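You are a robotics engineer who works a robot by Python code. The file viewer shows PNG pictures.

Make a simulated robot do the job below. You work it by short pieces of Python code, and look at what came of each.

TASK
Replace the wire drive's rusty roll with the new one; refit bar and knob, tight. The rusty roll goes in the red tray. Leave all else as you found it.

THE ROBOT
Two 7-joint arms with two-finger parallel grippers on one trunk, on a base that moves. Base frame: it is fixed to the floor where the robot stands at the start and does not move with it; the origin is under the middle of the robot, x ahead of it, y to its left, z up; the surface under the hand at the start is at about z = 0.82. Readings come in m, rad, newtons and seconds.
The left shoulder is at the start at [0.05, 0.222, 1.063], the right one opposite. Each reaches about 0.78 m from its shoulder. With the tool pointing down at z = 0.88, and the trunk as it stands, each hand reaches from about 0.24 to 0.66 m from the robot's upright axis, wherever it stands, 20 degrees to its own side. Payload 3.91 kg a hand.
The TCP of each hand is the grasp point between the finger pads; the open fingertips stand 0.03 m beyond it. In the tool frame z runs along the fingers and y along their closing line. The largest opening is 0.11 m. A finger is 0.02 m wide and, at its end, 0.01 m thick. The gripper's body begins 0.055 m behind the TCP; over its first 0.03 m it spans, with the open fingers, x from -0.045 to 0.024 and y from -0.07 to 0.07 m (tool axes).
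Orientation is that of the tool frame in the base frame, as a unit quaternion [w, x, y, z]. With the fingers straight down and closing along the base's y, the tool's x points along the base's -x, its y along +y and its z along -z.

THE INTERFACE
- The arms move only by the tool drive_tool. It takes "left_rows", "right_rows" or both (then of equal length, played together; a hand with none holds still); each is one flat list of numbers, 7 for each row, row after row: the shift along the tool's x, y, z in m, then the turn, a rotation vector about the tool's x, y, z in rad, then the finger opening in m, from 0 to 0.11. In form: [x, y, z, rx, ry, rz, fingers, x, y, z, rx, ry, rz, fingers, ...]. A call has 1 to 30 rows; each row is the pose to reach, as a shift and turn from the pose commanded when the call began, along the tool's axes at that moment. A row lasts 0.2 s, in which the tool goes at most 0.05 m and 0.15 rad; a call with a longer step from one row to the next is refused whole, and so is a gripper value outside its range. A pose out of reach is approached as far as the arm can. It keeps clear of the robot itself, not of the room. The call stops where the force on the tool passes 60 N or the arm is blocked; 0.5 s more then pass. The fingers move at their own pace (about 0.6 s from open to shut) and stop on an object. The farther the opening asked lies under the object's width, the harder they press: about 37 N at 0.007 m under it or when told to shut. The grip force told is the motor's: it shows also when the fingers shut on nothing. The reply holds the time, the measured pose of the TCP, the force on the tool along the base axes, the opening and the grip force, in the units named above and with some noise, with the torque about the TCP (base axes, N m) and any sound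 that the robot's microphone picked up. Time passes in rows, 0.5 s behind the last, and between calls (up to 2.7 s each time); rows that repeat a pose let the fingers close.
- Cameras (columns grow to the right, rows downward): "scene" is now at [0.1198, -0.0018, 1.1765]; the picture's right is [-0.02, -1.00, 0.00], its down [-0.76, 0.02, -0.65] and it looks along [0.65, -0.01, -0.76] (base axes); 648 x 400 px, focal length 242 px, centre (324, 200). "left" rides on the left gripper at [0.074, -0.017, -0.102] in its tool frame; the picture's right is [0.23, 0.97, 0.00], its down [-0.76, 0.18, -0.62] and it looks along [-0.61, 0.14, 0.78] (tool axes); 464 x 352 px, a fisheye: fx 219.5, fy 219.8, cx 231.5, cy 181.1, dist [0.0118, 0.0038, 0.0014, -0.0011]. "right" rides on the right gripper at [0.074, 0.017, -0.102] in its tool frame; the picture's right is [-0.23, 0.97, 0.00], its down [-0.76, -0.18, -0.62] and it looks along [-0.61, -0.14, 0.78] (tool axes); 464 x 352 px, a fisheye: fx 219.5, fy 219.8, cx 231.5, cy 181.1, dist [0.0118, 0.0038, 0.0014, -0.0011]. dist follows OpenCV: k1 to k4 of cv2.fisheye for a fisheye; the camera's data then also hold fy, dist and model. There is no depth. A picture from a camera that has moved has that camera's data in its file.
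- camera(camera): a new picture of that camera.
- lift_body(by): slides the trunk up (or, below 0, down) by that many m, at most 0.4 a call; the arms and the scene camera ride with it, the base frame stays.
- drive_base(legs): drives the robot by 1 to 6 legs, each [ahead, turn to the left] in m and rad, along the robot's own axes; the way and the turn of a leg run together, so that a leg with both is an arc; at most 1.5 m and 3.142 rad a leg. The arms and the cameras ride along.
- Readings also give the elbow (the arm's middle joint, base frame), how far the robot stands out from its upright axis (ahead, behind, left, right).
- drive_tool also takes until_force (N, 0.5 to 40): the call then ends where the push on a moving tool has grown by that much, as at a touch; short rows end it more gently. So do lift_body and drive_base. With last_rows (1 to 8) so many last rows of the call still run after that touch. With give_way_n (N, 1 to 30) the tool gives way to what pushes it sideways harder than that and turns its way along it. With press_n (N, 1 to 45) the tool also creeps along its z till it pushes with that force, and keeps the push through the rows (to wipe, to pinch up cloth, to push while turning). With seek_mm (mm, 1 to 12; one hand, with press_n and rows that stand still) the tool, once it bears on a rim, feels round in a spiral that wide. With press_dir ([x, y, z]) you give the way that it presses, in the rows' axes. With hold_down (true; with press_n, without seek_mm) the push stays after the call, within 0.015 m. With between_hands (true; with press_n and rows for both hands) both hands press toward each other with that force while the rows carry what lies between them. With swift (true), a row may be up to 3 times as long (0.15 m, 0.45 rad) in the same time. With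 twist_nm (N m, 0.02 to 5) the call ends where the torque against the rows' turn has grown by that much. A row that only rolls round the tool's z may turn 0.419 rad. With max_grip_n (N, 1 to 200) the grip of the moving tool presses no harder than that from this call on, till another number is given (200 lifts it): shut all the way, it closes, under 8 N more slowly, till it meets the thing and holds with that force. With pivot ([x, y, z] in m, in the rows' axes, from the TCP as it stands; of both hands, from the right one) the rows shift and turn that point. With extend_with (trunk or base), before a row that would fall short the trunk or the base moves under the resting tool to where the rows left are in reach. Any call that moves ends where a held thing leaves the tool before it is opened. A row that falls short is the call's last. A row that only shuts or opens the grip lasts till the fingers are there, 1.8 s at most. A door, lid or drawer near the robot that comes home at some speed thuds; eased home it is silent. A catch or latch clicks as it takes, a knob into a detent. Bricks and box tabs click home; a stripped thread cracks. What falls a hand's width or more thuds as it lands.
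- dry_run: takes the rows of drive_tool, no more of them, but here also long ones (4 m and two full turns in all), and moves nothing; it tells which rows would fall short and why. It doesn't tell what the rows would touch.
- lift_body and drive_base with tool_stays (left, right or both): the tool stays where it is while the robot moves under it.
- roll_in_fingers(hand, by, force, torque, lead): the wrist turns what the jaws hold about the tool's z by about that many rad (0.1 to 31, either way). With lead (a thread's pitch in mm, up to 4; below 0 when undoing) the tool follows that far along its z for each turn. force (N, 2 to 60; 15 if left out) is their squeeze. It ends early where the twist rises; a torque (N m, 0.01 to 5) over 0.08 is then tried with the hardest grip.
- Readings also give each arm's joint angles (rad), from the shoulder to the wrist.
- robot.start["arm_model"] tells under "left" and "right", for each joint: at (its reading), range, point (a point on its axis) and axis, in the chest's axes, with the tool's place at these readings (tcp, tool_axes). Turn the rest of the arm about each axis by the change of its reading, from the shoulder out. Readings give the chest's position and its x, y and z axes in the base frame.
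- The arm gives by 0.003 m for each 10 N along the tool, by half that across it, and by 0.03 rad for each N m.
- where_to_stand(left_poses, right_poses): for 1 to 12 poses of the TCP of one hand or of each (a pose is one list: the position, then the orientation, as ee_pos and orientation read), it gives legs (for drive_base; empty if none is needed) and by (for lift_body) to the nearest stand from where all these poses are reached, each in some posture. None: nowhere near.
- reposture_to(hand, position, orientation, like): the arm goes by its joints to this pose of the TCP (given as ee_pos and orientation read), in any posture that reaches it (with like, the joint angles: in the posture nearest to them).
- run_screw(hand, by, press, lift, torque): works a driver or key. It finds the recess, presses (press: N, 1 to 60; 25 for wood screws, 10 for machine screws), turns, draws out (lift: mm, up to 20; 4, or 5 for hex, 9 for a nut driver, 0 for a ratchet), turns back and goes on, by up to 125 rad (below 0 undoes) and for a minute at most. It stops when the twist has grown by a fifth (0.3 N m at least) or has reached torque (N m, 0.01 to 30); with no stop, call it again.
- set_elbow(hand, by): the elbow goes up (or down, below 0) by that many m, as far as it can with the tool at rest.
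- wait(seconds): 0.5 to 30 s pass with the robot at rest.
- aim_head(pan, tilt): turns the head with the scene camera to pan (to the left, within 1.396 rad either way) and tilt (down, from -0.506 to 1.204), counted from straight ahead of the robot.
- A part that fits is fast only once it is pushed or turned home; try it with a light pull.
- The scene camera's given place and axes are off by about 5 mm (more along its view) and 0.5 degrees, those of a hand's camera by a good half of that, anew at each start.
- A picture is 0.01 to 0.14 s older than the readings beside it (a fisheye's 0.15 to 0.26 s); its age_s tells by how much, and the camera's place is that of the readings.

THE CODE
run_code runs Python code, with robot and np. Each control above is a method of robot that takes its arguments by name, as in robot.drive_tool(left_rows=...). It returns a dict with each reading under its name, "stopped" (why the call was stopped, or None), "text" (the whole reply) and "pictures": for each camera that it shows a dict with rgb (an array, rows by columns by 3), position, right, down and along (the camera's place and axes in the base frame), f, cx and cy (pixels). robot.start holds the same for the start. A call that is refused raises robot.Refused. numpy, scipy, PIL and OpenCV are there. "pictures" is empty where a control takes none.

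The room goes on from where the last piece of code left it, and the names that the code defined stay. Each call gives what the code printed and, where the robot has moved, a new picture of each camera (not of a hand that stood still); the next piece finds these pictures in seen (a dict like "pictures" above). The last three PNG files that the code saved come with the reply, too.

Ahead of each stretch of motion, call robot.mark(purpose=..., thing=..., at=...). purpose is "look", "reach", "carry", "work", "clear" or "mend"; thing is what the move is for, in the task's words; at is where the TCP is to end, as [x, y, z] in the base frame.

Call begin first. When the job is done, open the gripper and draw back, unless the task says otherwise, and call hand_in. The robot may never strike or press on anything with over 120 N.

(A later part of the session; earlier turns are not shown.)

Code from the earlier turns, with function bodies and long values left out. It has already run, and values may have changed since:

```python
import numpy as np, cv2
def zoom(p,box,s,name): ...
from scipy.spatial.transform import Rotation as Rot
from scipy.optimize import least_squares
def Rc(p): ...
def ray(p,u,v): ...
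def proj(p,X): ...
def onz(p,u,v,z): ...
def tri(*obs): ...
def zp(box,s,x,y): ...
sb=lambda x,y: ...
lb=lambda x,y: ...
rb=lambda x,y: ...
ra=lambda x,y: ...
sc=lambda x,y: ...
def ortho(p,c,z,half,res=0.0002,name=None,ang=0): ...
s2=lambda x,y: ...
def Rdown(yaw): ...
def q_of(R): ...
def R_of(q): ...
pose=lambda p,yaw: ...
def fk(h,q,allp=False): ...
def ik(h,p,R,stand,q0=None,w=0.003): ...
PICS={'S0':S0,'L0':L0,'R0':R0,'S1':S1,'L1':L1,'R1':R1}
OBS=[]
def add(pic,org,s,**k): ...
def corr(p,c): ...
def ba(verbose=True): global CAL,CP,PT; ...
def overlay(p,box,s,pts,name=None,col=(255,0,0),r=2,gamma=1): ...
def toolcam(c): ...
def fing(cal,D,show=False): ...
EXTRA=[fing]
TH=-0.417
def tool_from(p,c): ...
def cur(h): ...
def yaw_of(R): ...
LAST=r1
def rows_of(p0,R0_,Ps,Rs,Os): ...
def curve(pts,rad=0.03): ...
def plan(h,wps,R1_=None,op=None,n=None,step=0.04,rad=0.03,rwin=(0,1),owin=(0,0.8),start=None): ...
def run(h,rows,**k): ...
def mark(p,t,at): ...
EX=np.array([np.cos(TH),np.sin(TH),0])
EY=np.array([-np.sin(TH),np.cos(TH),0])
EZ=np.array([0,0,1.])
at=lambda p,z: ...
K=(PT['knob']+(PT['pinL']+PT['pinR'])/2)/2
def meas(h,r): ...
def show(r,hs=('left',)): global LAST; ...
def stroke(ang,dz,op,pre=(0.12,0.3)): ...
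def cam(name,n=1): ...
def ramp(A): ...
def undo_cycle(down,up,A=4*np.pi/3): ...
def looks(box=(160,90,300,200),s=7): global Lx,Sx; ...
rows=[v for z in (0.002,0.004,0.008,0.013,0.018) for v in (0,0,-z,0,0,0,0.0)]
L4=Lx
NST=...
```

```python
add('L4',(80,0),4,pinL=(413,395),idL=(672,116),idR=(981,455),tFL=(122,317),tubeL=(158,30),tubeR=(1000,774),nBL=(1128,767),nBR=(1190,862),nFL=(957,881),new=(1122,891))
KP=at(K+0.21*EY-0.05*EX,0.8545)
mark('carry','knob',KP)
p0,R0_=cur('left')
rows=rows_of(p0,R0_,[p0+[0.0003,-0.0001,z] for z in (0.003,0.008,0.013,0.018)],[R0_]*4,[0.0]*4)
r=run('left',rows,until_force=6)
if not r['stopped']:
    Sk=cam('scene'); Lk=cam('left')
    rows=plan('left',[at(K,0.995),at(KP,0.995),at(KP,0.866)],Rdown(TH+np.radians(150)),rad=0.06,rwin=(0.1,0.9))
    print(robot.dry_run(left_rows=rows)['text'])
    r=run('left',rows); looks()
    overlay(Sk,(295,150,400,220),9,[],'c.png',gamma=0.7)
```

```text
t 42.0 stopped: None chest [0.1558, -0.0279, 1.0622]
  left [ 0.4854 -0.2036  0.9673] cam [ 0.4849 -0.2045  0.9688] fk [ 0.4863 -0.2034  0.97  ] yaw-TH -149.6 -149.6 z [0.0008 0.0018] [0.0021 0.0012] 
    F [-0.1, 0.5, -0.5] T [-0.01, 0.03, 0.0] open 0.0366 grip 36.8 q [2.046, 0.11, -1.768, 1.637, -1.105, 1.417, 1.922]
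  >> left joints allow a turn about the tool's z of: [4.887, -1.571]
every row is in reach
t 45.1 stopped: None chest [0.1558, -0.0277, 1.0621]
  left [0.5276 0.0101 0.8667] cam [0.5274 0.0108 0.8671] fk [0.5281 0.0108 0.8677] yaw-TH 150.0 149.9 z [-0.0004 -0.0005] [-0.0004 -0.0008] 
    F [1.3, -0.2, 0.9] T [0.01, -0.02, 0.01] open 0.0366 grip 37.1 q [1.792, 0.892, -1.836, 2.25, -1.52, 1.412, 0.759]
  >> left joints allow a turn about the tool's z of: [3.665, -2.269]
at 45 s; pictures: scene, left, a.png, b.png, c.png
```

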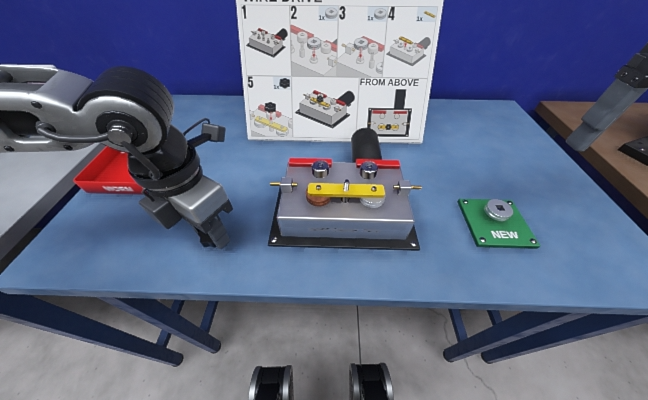

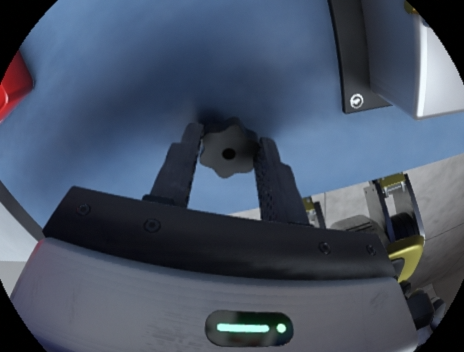

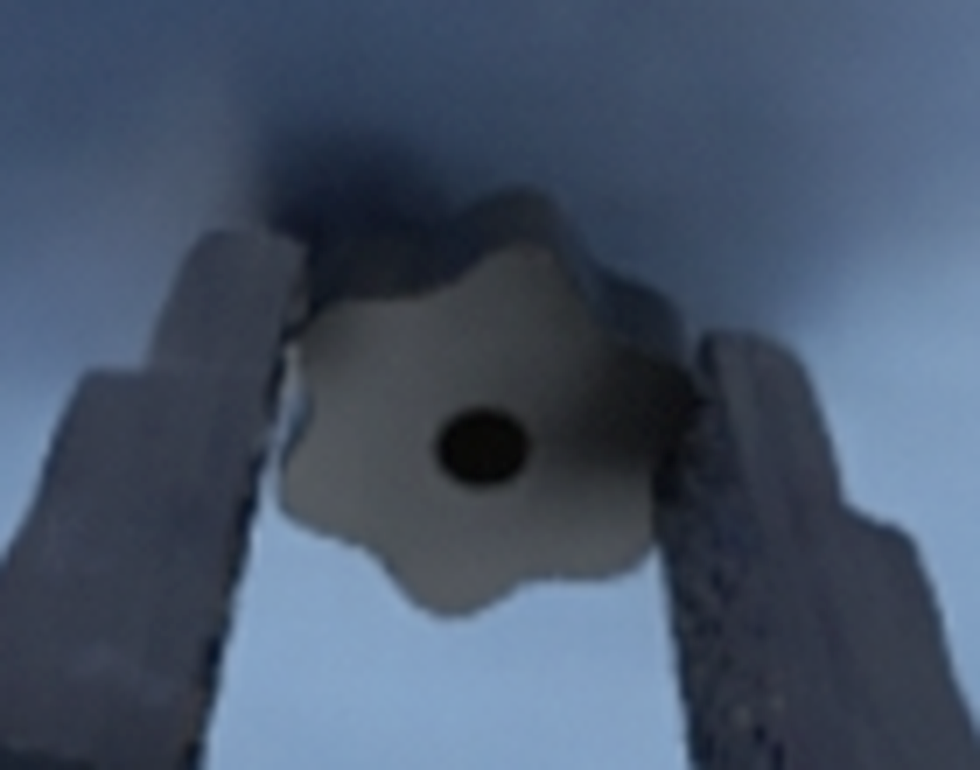

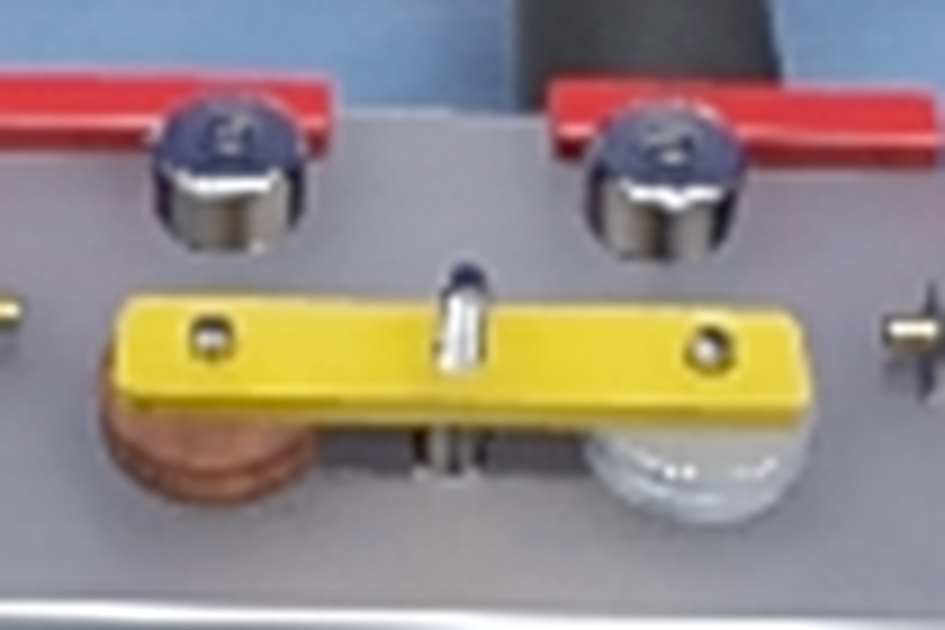

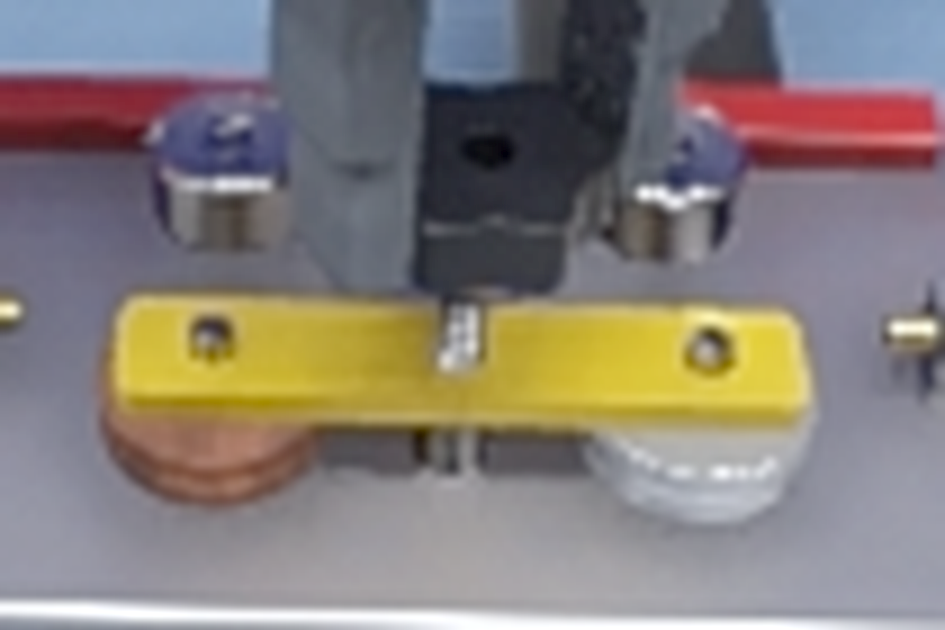

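```python
rows=[v for z in (0.005,0.009,0.012,0.015,0.018) for v in (0,0,z,0,0,0,0.0)]
r=run('left',rows,until_force=3); rK=r; KPm=(cur('left')[0]+np.array(r['left_ee_pos']))/2; LKset=cam('left')
S5=cam('scene'); zoom(S5,(235,0,440,145),6,'a.png')
zoom(S5,(170,190,260,260),10,'b.png')
```

```text
t 46.3 stopped: stopped in row 3 (left hand): the force on the tool changed by as much as was asked; the commanded pose now lies on the row's line, as far along as the tool got chest [0.1558, -0.0278, 1.0621]
  left [0.5277 0.0099 0.8598] cam [0.5261 0.0108 0.861 ] fk [0.528  0.0109 0.8599] yaw-TH 149.9 149.9 z [ 0.0002 -0.0002] [ 0.0005 -0.0001] 
    F [0.0, 0.1, 0.0] T [0.0, 0.0, 0.02] open 0.0366 grip 36.9 q [1.773, 0.89, -1.845, 2.25, -1.545, 1.401, 0.764]
  >> left joints allow a turn about the tool's z of: [3.665, -2.269]
  >> stopped in row 3 (left hand): the force on the tool changed by as much as was asked; the commanded pose now lies on the row's line, as far along as the tool got
at 46 s; pictures: scene, left, a.png, b.png
```

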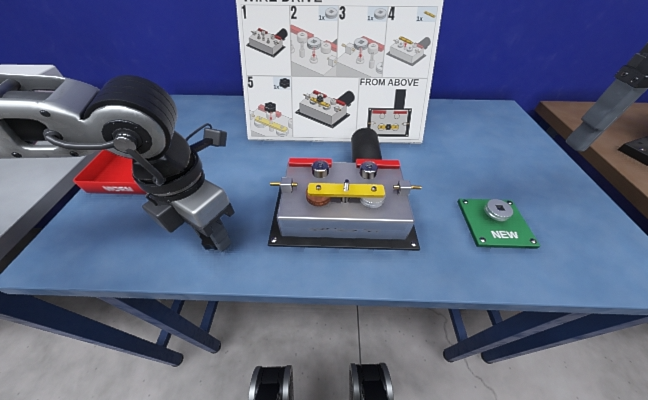

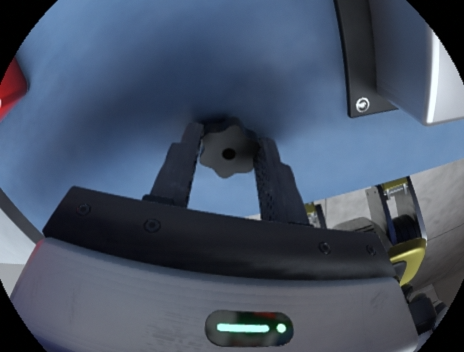

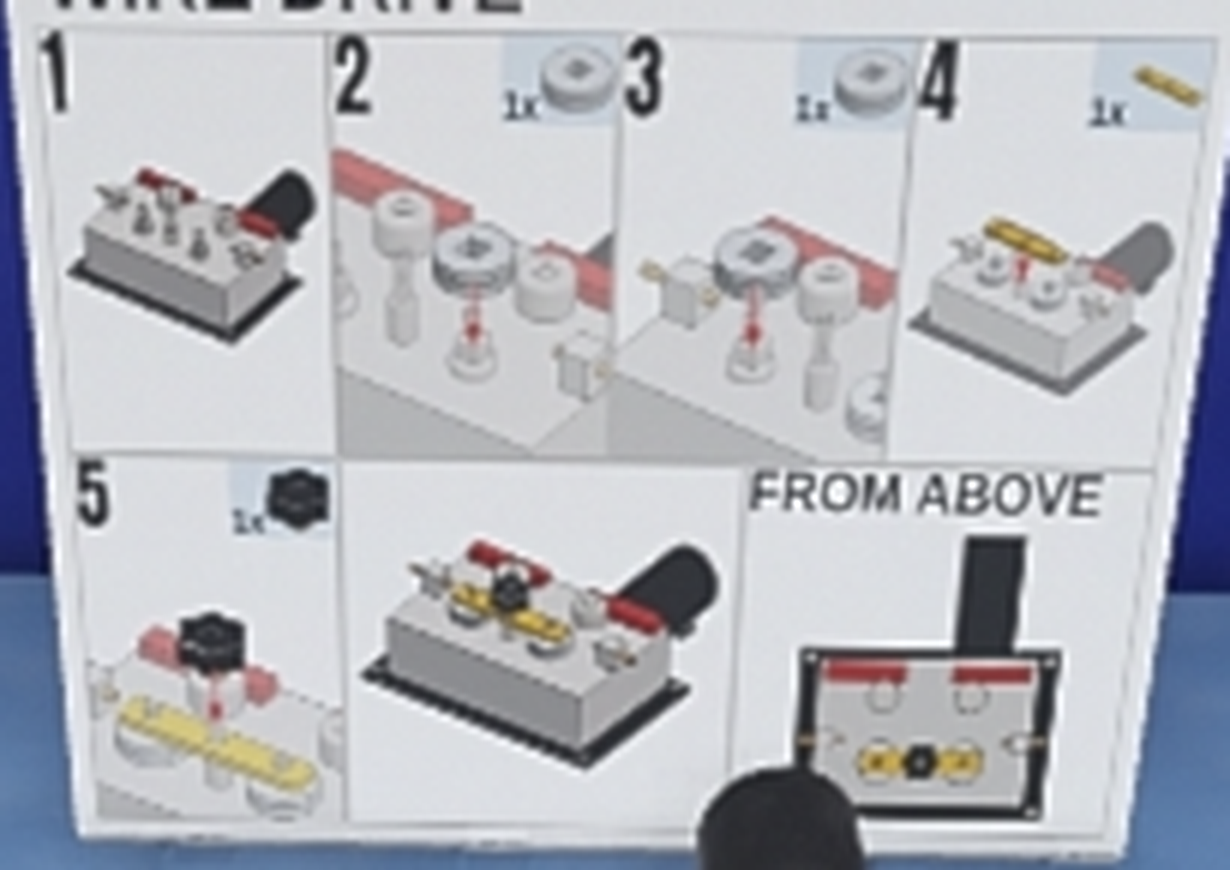

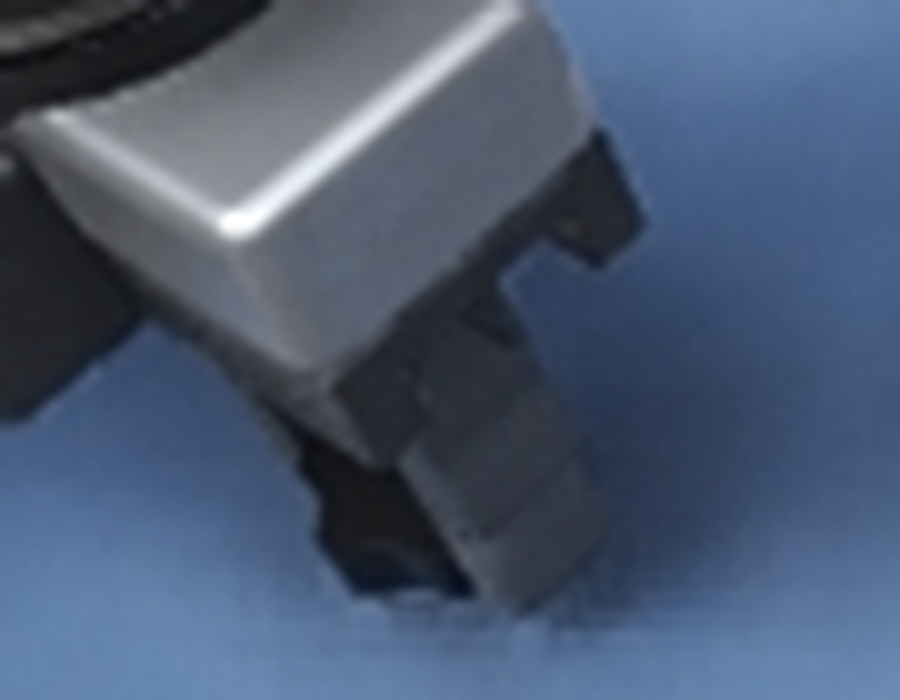

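```python
import inspect
def ba(verbose=True):
    global CAL,PT,CP
    names=sorted({o[1] for o in OBS if sum(1 for k in OBS if k[1]==o[1])>1}); pics=[k for k in PICS if any(o[0]==k for o in OBS)]
    X0=np.array([tri(*[(PICS[o[0]],o[2],o[3]) for o in OBS if o[1]==n])[0] for n in names])
    n0=18+6*len(pics)
    G={k:([names.index(o[1]) for o in OBS if o[0]==k and o[1] in names],np.array([o[2:] for o in OBS if o[0]==k and o[1] in names])) for k in pics}
    def un(x):
        cal=dict(zip('SLR',x[:18].reshape(3,6))); pp=dict(zip(pics,x[18:n0].reshape(-1,6))); return cal,pp,x[n0:].reshape(-1,3)
    def f(x):
        cal,pp,X=un(x); res=[]
        for k in pics:
            sg=np.array([0.9 if names[i][0]=='t' else 0.4 for i in G[k][0]])[:,None]
            res.append(((proj(corr(PICS[k],cal[k[0]]+pp[k]),X[G[k][0]])-G[k][1])/sg).ravel())
        for k in pics:
            res.append(pp[k]/(np.r_[[0.0015]*3,[0.003]*3] if k[1:]=='0' else np.r_[[0.0008]*3,[0.003]*3]))
        res.append(cal['S']/np.r_[[0.004,0.004,0.007],[0.007]*3])
        for c in 'LR': res.append(cal[c]/np.r_[[0.002,0.002,0.004],[0.004]*3])
        D=dict(zip(names,X))
        for a,b in [('sFR','sFL'),('sFR','sBR'),('pinL','pinR'),('idL','idR'),('tubeL','tubeR'),('nBL','nFL'),('nBL','nFR'),('nBL','nBR'),('tFR','tFL')]:
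            res.append([(D[a][2]-D[b][2])/0.0002])
        for e in EXTRA: res.append(e(cal,D))
        return np.concatenate(res)
    s=least_squares(f,np.r_[np.zeros(n0),X0.ravel()],loss='soft_l1',f_scale=2,x_scale=0.001)
    CAL,pp,X=un(s.x); PT=dict(zip(names,X)); CP={k:corr(PICS[k],CAL[k[0]]+pp[k]) for k in pics}
    sd=np.sqrt(np.diag(np.linalg.pinv(s.jac.T@s.jac)))
    if verbose:
        for i,c in enumerate('SLR'): print(c,CAL[c],sd[6*i:6*i+6])
        for k in pics: print(k,pp[k],np.abs(proj(CP[k],X[G[k][0]])-G[k][1]).max().round(2))
        for i,n in enumerate(names): print(n,X[i],sd[n0+3*i:n0+3*i+3])
ba()
K2=(PT['knob']*2+PT['pinL']+PT['pinR'])/4; print(K2)
mark('clear','knob',KPm)
run('left',[0,0,0,0,0,0,0.05])
mark('reach','bar',at(K2,0.93))
rows=plan('left',[at(KPm,0.985),at(K2,0.99),at(K2,0.962)],Rdown(TH+np.pi/2),0.042,rad=0.06,rwin=(0.15,0.9),owin=(0.3,0.8))
print(robot.dry_run(left_rows=rows)['text'])
r=run('left',rows)
L6=cam('left');S6=cam('scene');PICS['L6']=L6
overlay(corr(L6,CAL['L']),(80,0,400,230),4,list(PT.values()),'a.png');
overlay(S6,(295,150,400,220),9,[],'b.png');
```

```text
S [0.0037 0.0007 0.0007 0.0002 0.0017 0.0005] [0.0015 0.0019 0.0019 0.0041 0.0036 0.0027]
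L [ 0.0016  0.0025  0.0052 -0.0015  0.      0.0012] [0.0004 0.0008 0.0013 0.0023 0.002  0.0017]
R [ 0.0019 -0.0014 -0.0022 -0.0019 -0.0035  0.0023] [0.0005 0.0009 0.0014 0.0033 0.0028 0.0018]
S0 [ 0.0001  0.0001  0.0002  0.0008 -0.      0.0006] 0.54
L0 [-0.0007 -0.0002 -0.0005  0.0003 -0.0012 -0.0002] 0.54
R0 [-0.0005  0.0004 -0.0001 -0.0016 -0.0026  0.0011] 1.02
S1 [ 0.0001  0.     -0.     -0.0008  0.0003 -0.0005] 0.49
L1 [ 0.001  -0.     -0.0001  0.0002 -0.0007  0.0016] 0.59
R1 [ 0.0001 -0.0001  0.      0.0001 -0.0002 -0.0006] 0.37
L2 [ 0.0002  0.0003 -0.0002  0.0002  0.0033 -0.0044] 0.99
L3 [-0.0004 -0.0004  0.0005  0.0018  0.0003 -0.0003] 0.45
L4 [ 0.0003  0.0002 -0.0002 -0.0023  0.      0.0022] 0.63
idL [ 0.5594 -0.1896  0.8976] [0.0007 0.0006 0.0016]
idR [ 0.5252 -0.266   0.8975] [0.0006 0.0006 0.0016]
knob [ 0.4858 -0.2025  0.9279] [0.0006 0.0006 0.0016]
nBL [ 0.4339 -0.4303  0.8307] [0.0008 0.0009 0.0017]
nBR [ 0.4008 -0.5052  0.8307] [0.0009 0.0011 0.0017]
nFL [ 0.3596 -0.3968  0.8308] [0.0008 0.0008 0.0017]
nFR [ 0.326  -0.4715  0.8307] [0.0009 0.0011 0.0017]
new [ 0.3913 -0.456   0.85  ] [0.0008 0.0009 0.0018]
pinL [ 0.5028 -0.1643  0.9085] [0.0006 0.0005 0.0016]
pinR [ 0.4688 -0.2409  0.9085] [0.0006 0.0006 0.0016]
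sBR [ 0.5249 -0.3466  0.8272] [0.0011 0.0008 0.0017]
sFL [ 0.4912 -0.0791  0.8273] [0.0007 0.0008 0.0017]
sFR [ 0.3972 -0.2887  0.8272] [0.0006 0.0006 0.0017]
tFL [ 0.4944 -0.0945  0.8784] [0.0007 0.0008 0.0017]
tFR [ 0.4112 -0.2811  0.8784] [0.0007 0.0008 0.0017]
tubeL [ 0.5537 -0.0989  0.8933] [0.0008 0.0008 0.0016]
tubeR [ 0.454  -0.3223  0.8934] [0.0007 0.0008 0.0016]
[ 0.4858 -0.2026  0.9182]
t 46.8 stopped: None chest [0.1558, -0.0278, 1.0621]
  left [0.5276 0.0099 0.8598] cam [0.5261 0.0108 0.8609] fk [0.528  0.0109 0.8599] yaw-TH 149.9 149.9 z [ 0.     -0.0001] [ 0.0005 -0.0001] 
    F [0.1, 0.3, 0.3] T [0.01, -0.02, 0.01] open 0.0497 grip 0.1 q [1.773, 0.89, -1.845, 2.25, -1.545, 1.401, 0.764]
  >> left_mean force: [0.02, 0.28, 0.14]
  >> right_mean force: [-0.22, 0.21, -0.06]
  >> left joints allow a turn about the tool's z of: [3.665, -2.269]
every row is in reach
t 50.0 stopped: None chest [0.1558, -0.0278, 1.0624]
  left [ 0.4883 -0.2033  0.9599] cam [ 0.4871 -0.2023  0.9613] fk [ 0.488  -0.2025  0.9617] yaw-TH 90.2 90.1 z [-0.0031  0.0005] [-0.002  -0.0002] 
    F [0.4, 0.9, 0.9] T [0.01, 0.0, -0.03] open 0.0437 grip 0.1 q [1.859, 0.134, -1.592, 1.644, -1.283, 1.567, -0.113]
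  >> left joints allow a turn about the tool's z of: [2.793, -3.84]
at 50 s; pictures: scene, left, a.png, b.png
```

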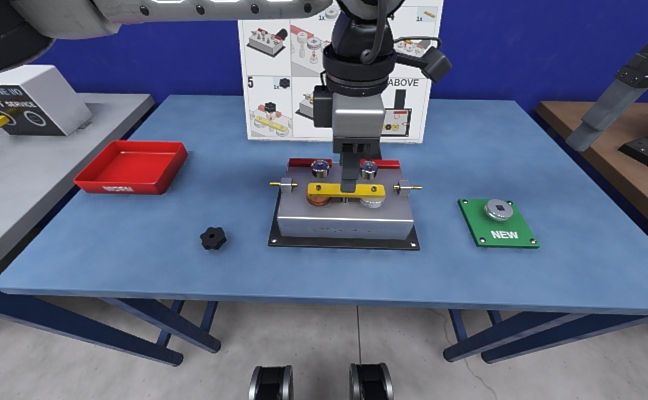

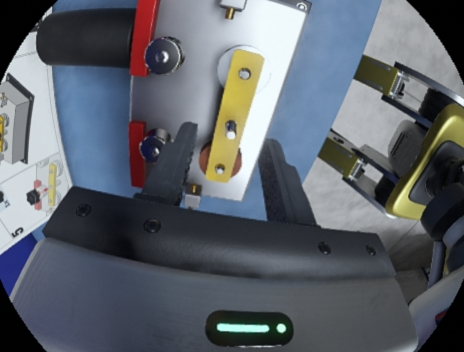

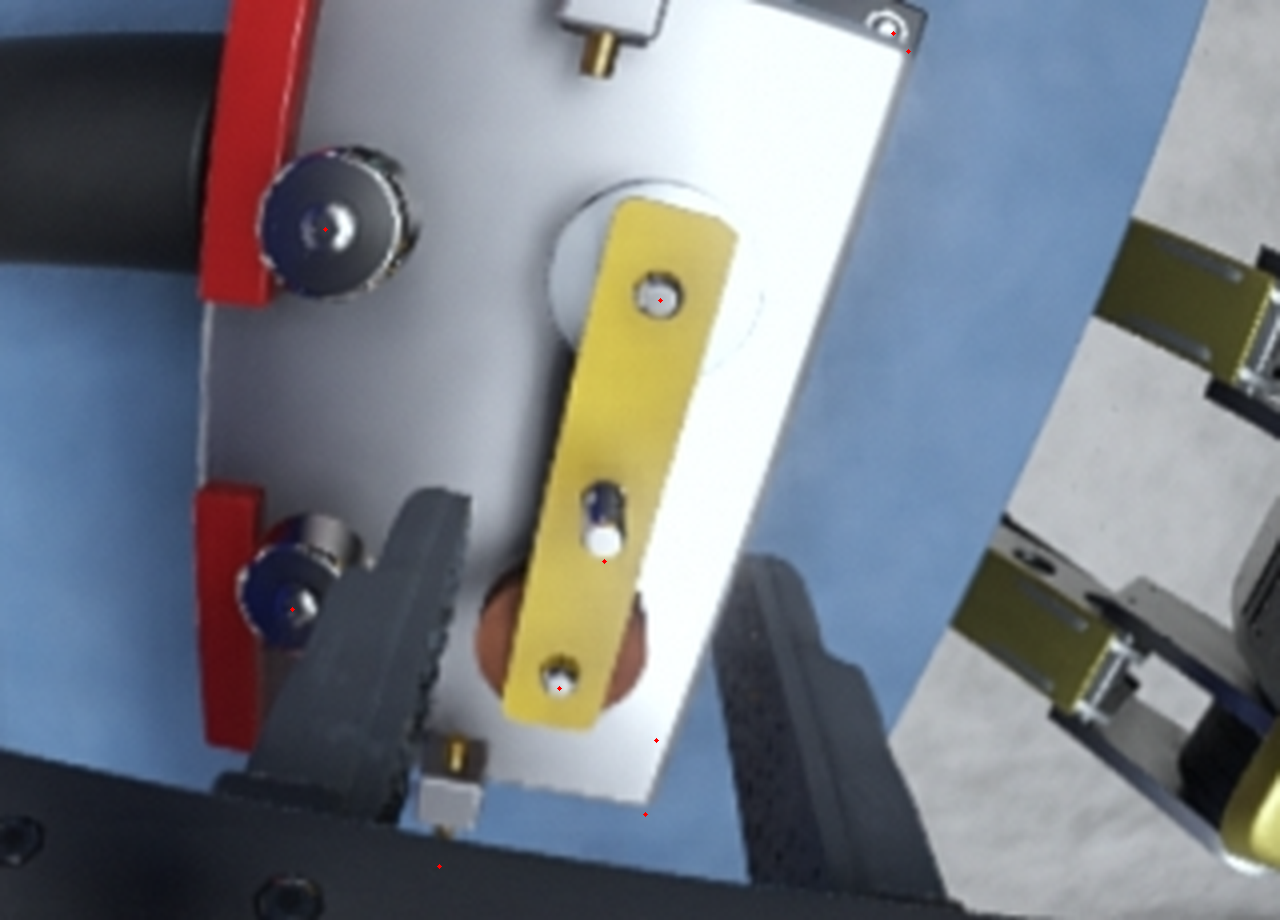

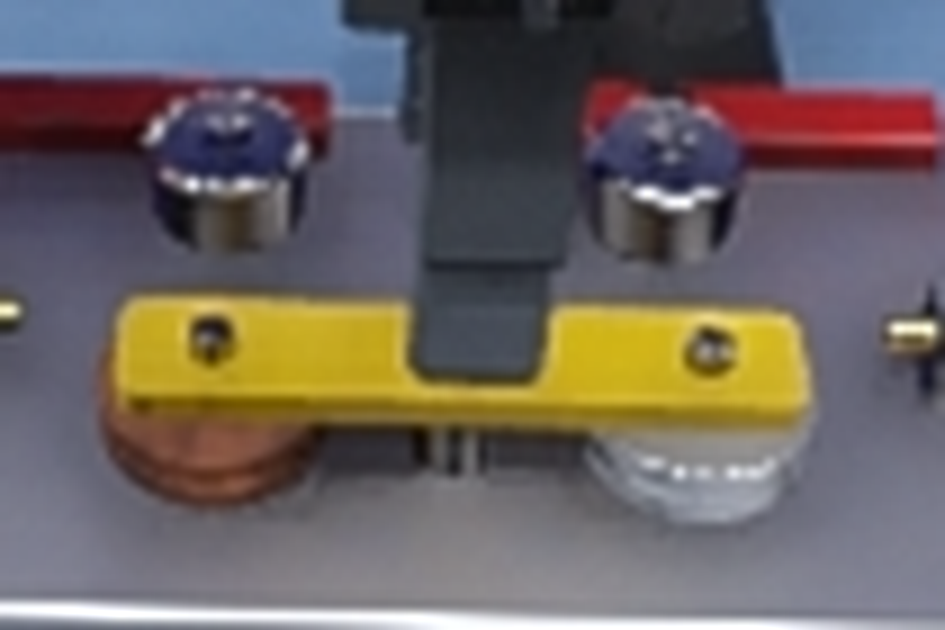

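```python
add('L6',(80,0),4,sFR=(887,28),pinL=(559,681),pinR=(658,297),idR=(327,226),idL=(295,604),tFR=(904,51),tFL=(645,802))
PICS['S5']=S5
add('S5',(295,150),9,pinL=(212,337),pinR=(709,348),idL=(230,137),idR=(667,146))
ba(False)
def planeX(p,u,v,P,n):
    o,d=ray(p,u,v); return o+d*np.dot(P-o,n)/np.dot(d,n)
loc=lambda X:np.array([np.dot(X-K2,EX),np.dot(X-K2,EY),X[2]])
for z in (0.904,0.906,0.908):
    print(z,[loc(onz(CP['L6'],*zp((80,0),4,*q),z))[:2] for q in [(575,360),(700,380),(680,203),(550,725)]])
print('back top',loc(planeX(CP['S5'],*zp((295,150),9,300,298),K2+0.0112*EX,EX)))
print('front top',loc(planeX(CP['S5'],*zp((295,150),9,300,398),K2-0.0112*EX,EX)))
print('front bot',loc(planeX(CP['S5'],*zp((295,150),9,370,426),K2-0.0112*EX,EX)))
def barpts(zs): return [at(K2,z)+a*0.0112*EX+t*EY for z in zs for a in (-1,1) for t in np.linspace(-0.055,0.055,12)]
def circ(c,z,r,n=24): return [at(c,z)+r*np.array([np.cos(a),np.sin(a),0]) for a in np.arange(n)*2*np.pi/n]
pts=barpts((0.907,0.899))+circ(PT['pinL'],0.895,0.02)
overlay(CP['L3'],(220,75,330,155),10,pts,'a.png');overlay(CP['L4'],(150,55,260,135),10,pts,'b.png');overlay(CP['S5'],(300,175,360,215),18,pts+circ(PT['pinL'],0.883,0.02),'c.png');
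```

```text
0.904 [array([ 0.0114, -0.0261]), array([-0.0117, -0.0277]), array([ 0.0002, -0.0585]), array([-0.0006,  0.0577])]
0.906 [array([ 0.0114, -0.0267]), array([-0.0113, -0.0282]), array([ 0.0004, -0.0586]), array([-0.0004,  0.0561])]
0.908 [array([ 0.0115, -0.0272]), array([-0.011 , -0.0287]), array([ 0.0006, -0.0588]), array([-0.0001,  0.0545])]
back top [0.0112 0.0272 0.9063]
front top [-0.0112  0.0268  0.9054]
front bot [-0.0112  0.0149  0.8988]
at 50 s; pictures: a.png, b.png, c.png
```

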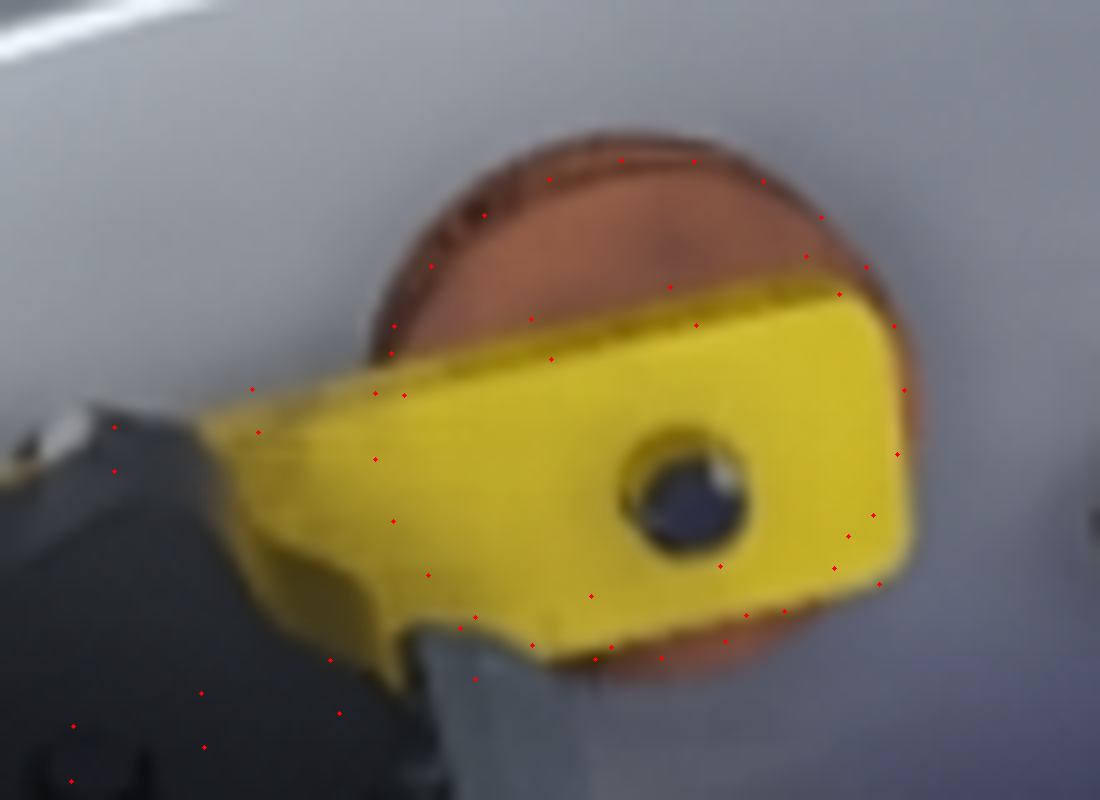

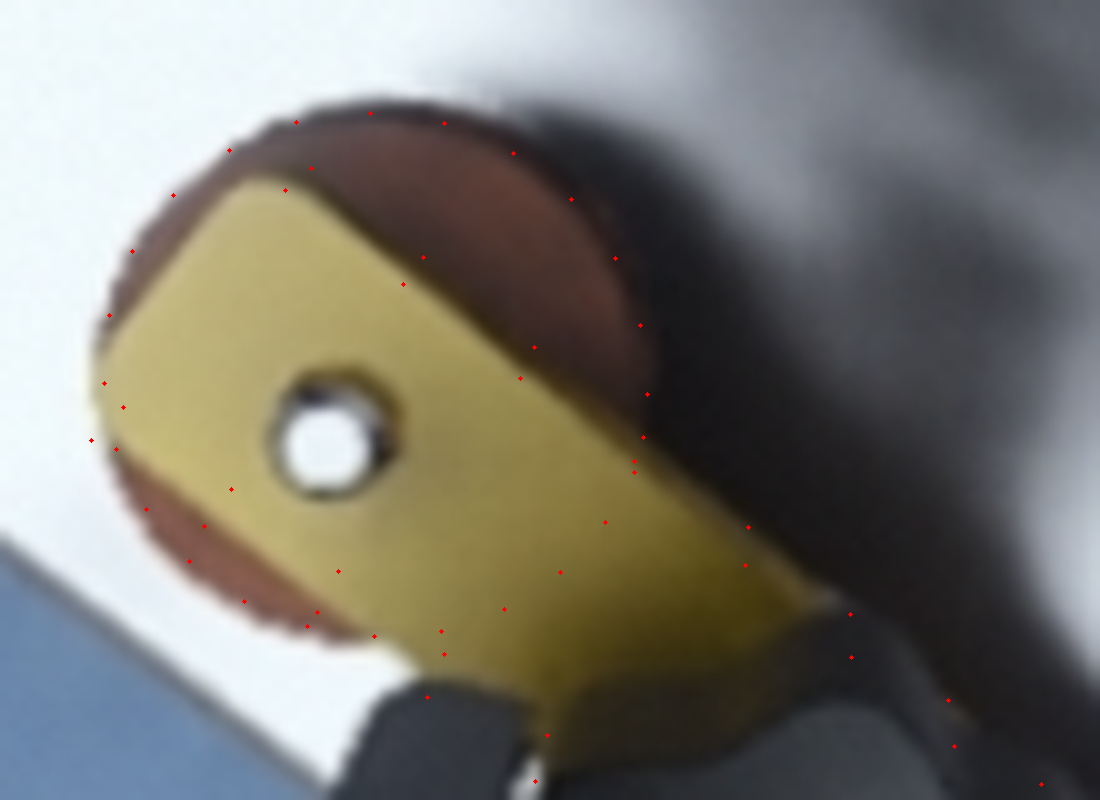

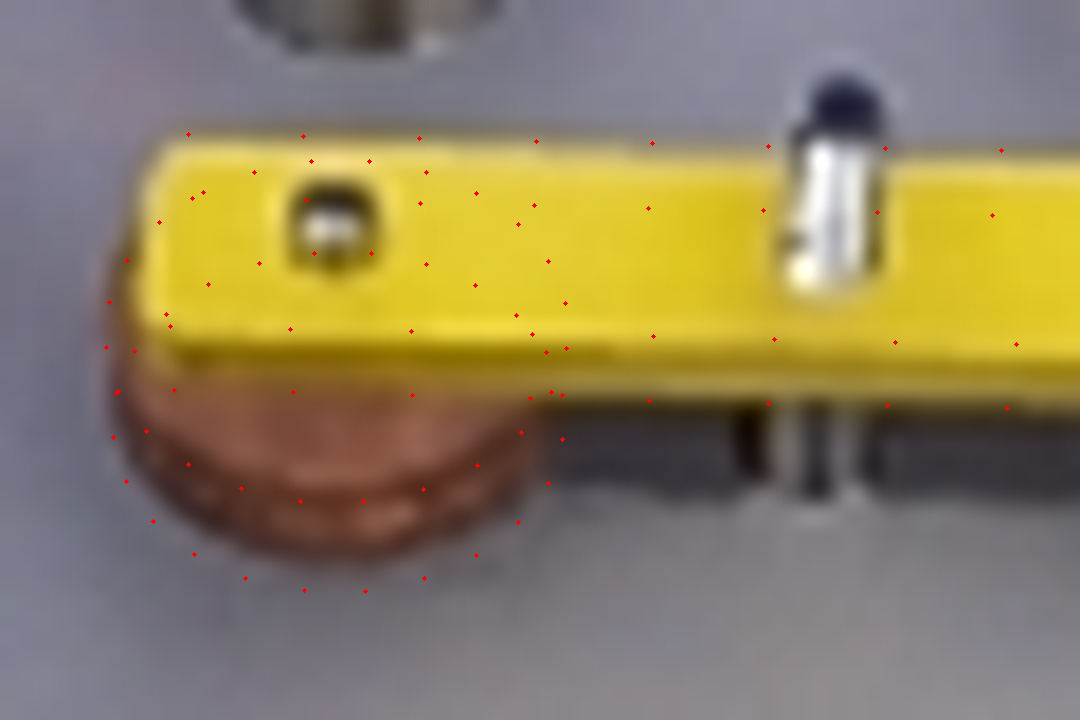

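```python
def est(h):
    pc,Rc_=cur(h); pf,Rf=meas(h,LAST)
    p=(pc+np.array(LAST[h+'_ee_pos'])+pf-[0.0006,0,0.0006])/3
    R=Rot.concatenate([Rc_,Rf,R_of(LAST[h+'_orientation'])]).mean(); return p,R
ZB=0.929
rows=plan('left',[at(K2,ZB)],Rdown(TH+np.pi/2),0.036,n=4,start=est('left'))
rows+=rows[-7:-1]+[0.0]
r=run('left',rows); rB=r; PBG=est('left')
L7=cam('left');S7=cam('scene');PICS['L7']=L7
overlay(corr(L7,CAL['L']),(80,0,400,230),4,list(PT.values()),'a.png');
overlay(S7,(295,150,400,220),9,[],'b.png');
```

```text
t 51.6 stopped: None chest [0.1559, -0.0279, 1.0624]
  left [ 0.487  -0.2033  0.9295] cam [ 0.4859 -0.2022  0.93  ] fk [ 0.4863 -0.2021  0.9299] yaw-TH 90.0 89.9 z [-0.0006 -0.0019] [-0.0011 -0.0019] 
    F [2.1, -1.1, 0.3] T [-0.03, -0.01, 0.04] open 0.0214 grip 37.1 q [1.808, 0.136, -1.635, 1.679, -1.34, 1.513, -0.094]
  >> left joints allow a turn about the tool's z of: [2.793, -3.665]
at 52 s; pictures: scene, left, a.png, b.png
```

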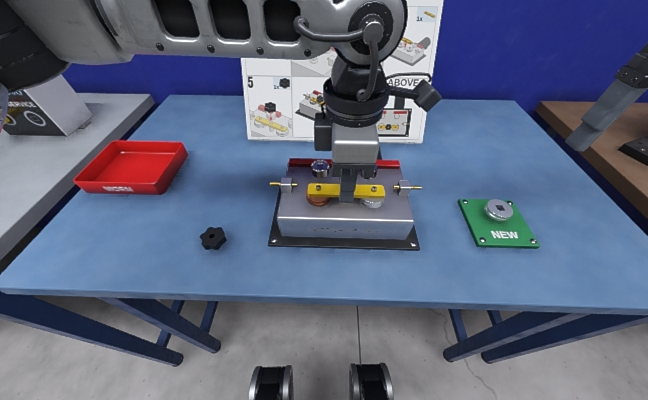

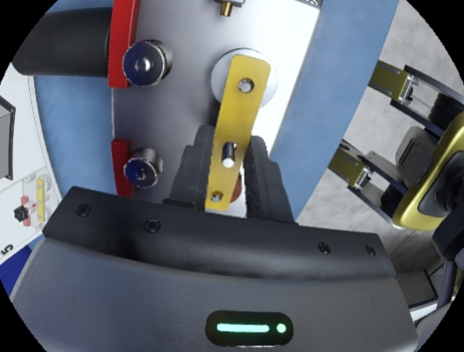

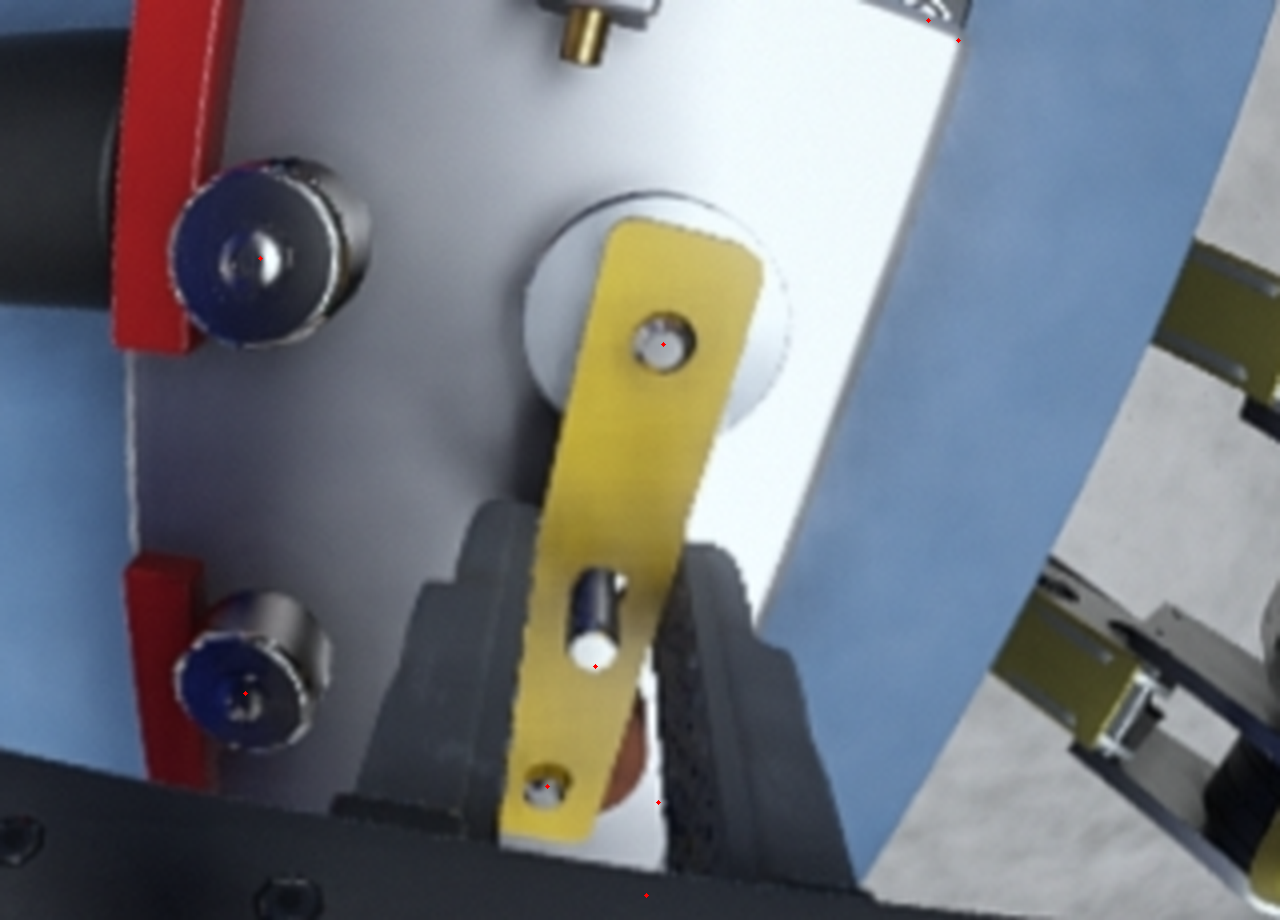

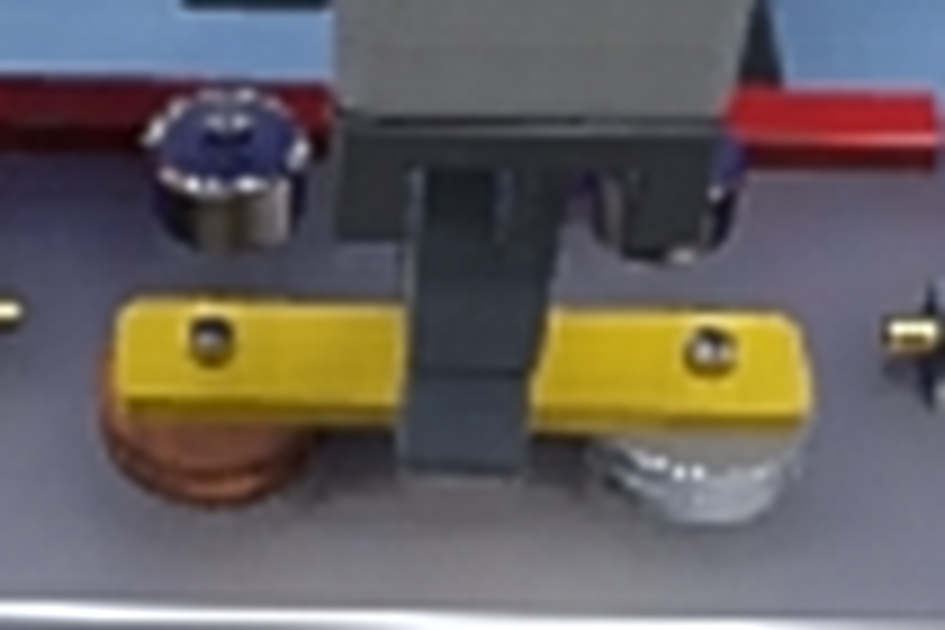

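```python
add('L7',(80,0),4,pinL=(545,791),pinR=(661,346),idR=(253,257),idL=(242,694),tFR=(958,38),stud=(593,651))
add('L6',(80,0),4,stud=(603,541)); add('S5',(300,175),18,stud=(846,105)); add('L1',(100,20),5,stud=(388,213))
BP=at(K2+0.22*EY+0.04*EX,0.853)
mark('carry','bar',BP)
p0,R0_=est('left')
rows=rows_of(p0,R0_,[p0+0.0007*EX+z*EZ for z in (0.003,0.008,0.013,0.018,0.023)],[R0_]*5,[0.0]*5)
r=run('left',rows,until_force=7)
if not r['stopped']:
    L8=cam('left');S8=cam('scene')
    rows=plan('left',[at(K2,0.985),at(BP,0.985),at(BP,0.861)],Rdown(TH+np.pi/2),rad=0.05,start=est('left'))
    print(robot.dry_run(left_rows=rows)['text'])
    r=run('left',rows)
    r=run('left',[v for z in (0.004,0.007,0.010,0.013) for v in (0,0,z,0,0,0,0.0)],until_force=3); BPm=est('left'); L9=cam('left');S9=cam('scene')
    overlay(L8,(80,0,400,230),4,[],'a.png');overlay(L9,(80,0,400,230),4,[],'b.png');overlay(S9,(295,150,400,220),9,[],'c.png');
```

```text
t 53.0 stopped: None chest [0.1559, -0.0278, 1.0624]
  left [ 0.4851 -0.2033  0.9507] cam [ 0.4854 -0.202   0.952 ] fk [ 0.4862 -0.2026  0.952 ] yaw-TH 89.9 89.9 z [-0.0024 -0.0001] [-0.0031 -0.0012] 
    F [0.7, 0.1, -0.2] T [0.0, -0.02, 0.02] open 0.0214 grip 37.3 q [1.84, 0.134, -1.6, 1.658, -1.302, 1.553, -0.106]
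  >> left joints allow a turn about the tool's z of: [2.793, -3.84]
every row is in reach
t 55.9 stopped: None chest [0.1558, -0.0278, 1.0626]
  left [ 0.6135 -0.0178  0.86  ] cam [ 0.6126 -0.0174  0.8613] fk [ 0.6138 -0.0168  0.8612] yaw-TH 89.9 90.0 z [ 0.0036 -0.0028] [ 0.0044 -0.0031] 
    F [-0.5, 0.7, -1.5] T [0.02, -0.01, -0.02] open 0.0214 grip 36.9 q [1.648, 0.791, -1.705, 1.888, -1.548, 1.475, -0.529]
  >> left joints allow a turn about the tool's z of: [2.443, -3.491]
t 57.5 stopped: stopped in row 4 (left hand): the force on the tool changed by as much as was asked; the commanded pose now lies on the row's line, as far along as the tool got chest [0.1558, -0.0278, 1.0626]
  left [ 0.6126 -0.0179  0.8498] cam [ 0.6118 -0.0183  0.8509] fk [ 0.6132 -0.0178  0.8507] yaw-TH 89.9 89.8 z [ 0.0046 -0.0016] [ 0.004  -0.0007] 
    F [0.8, -0.3, -0.3] T [0.02, 0.05, -0.01] open 0.0214 grip 37.7 q [1.627, 0.785, -1.714, 1.885, -1.569, 1.459, -0.527]
  >> left joints allow a turn about the tool's z of: [2.443, -3.491]
  >> stopped in row 4 (left hand): the force on the tool changed by as much as was asked; the commanded pose now lies on the row's line, as far along as the tool got
at 57 s; pictures: scene, left, a.png, b.png, c.png
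```

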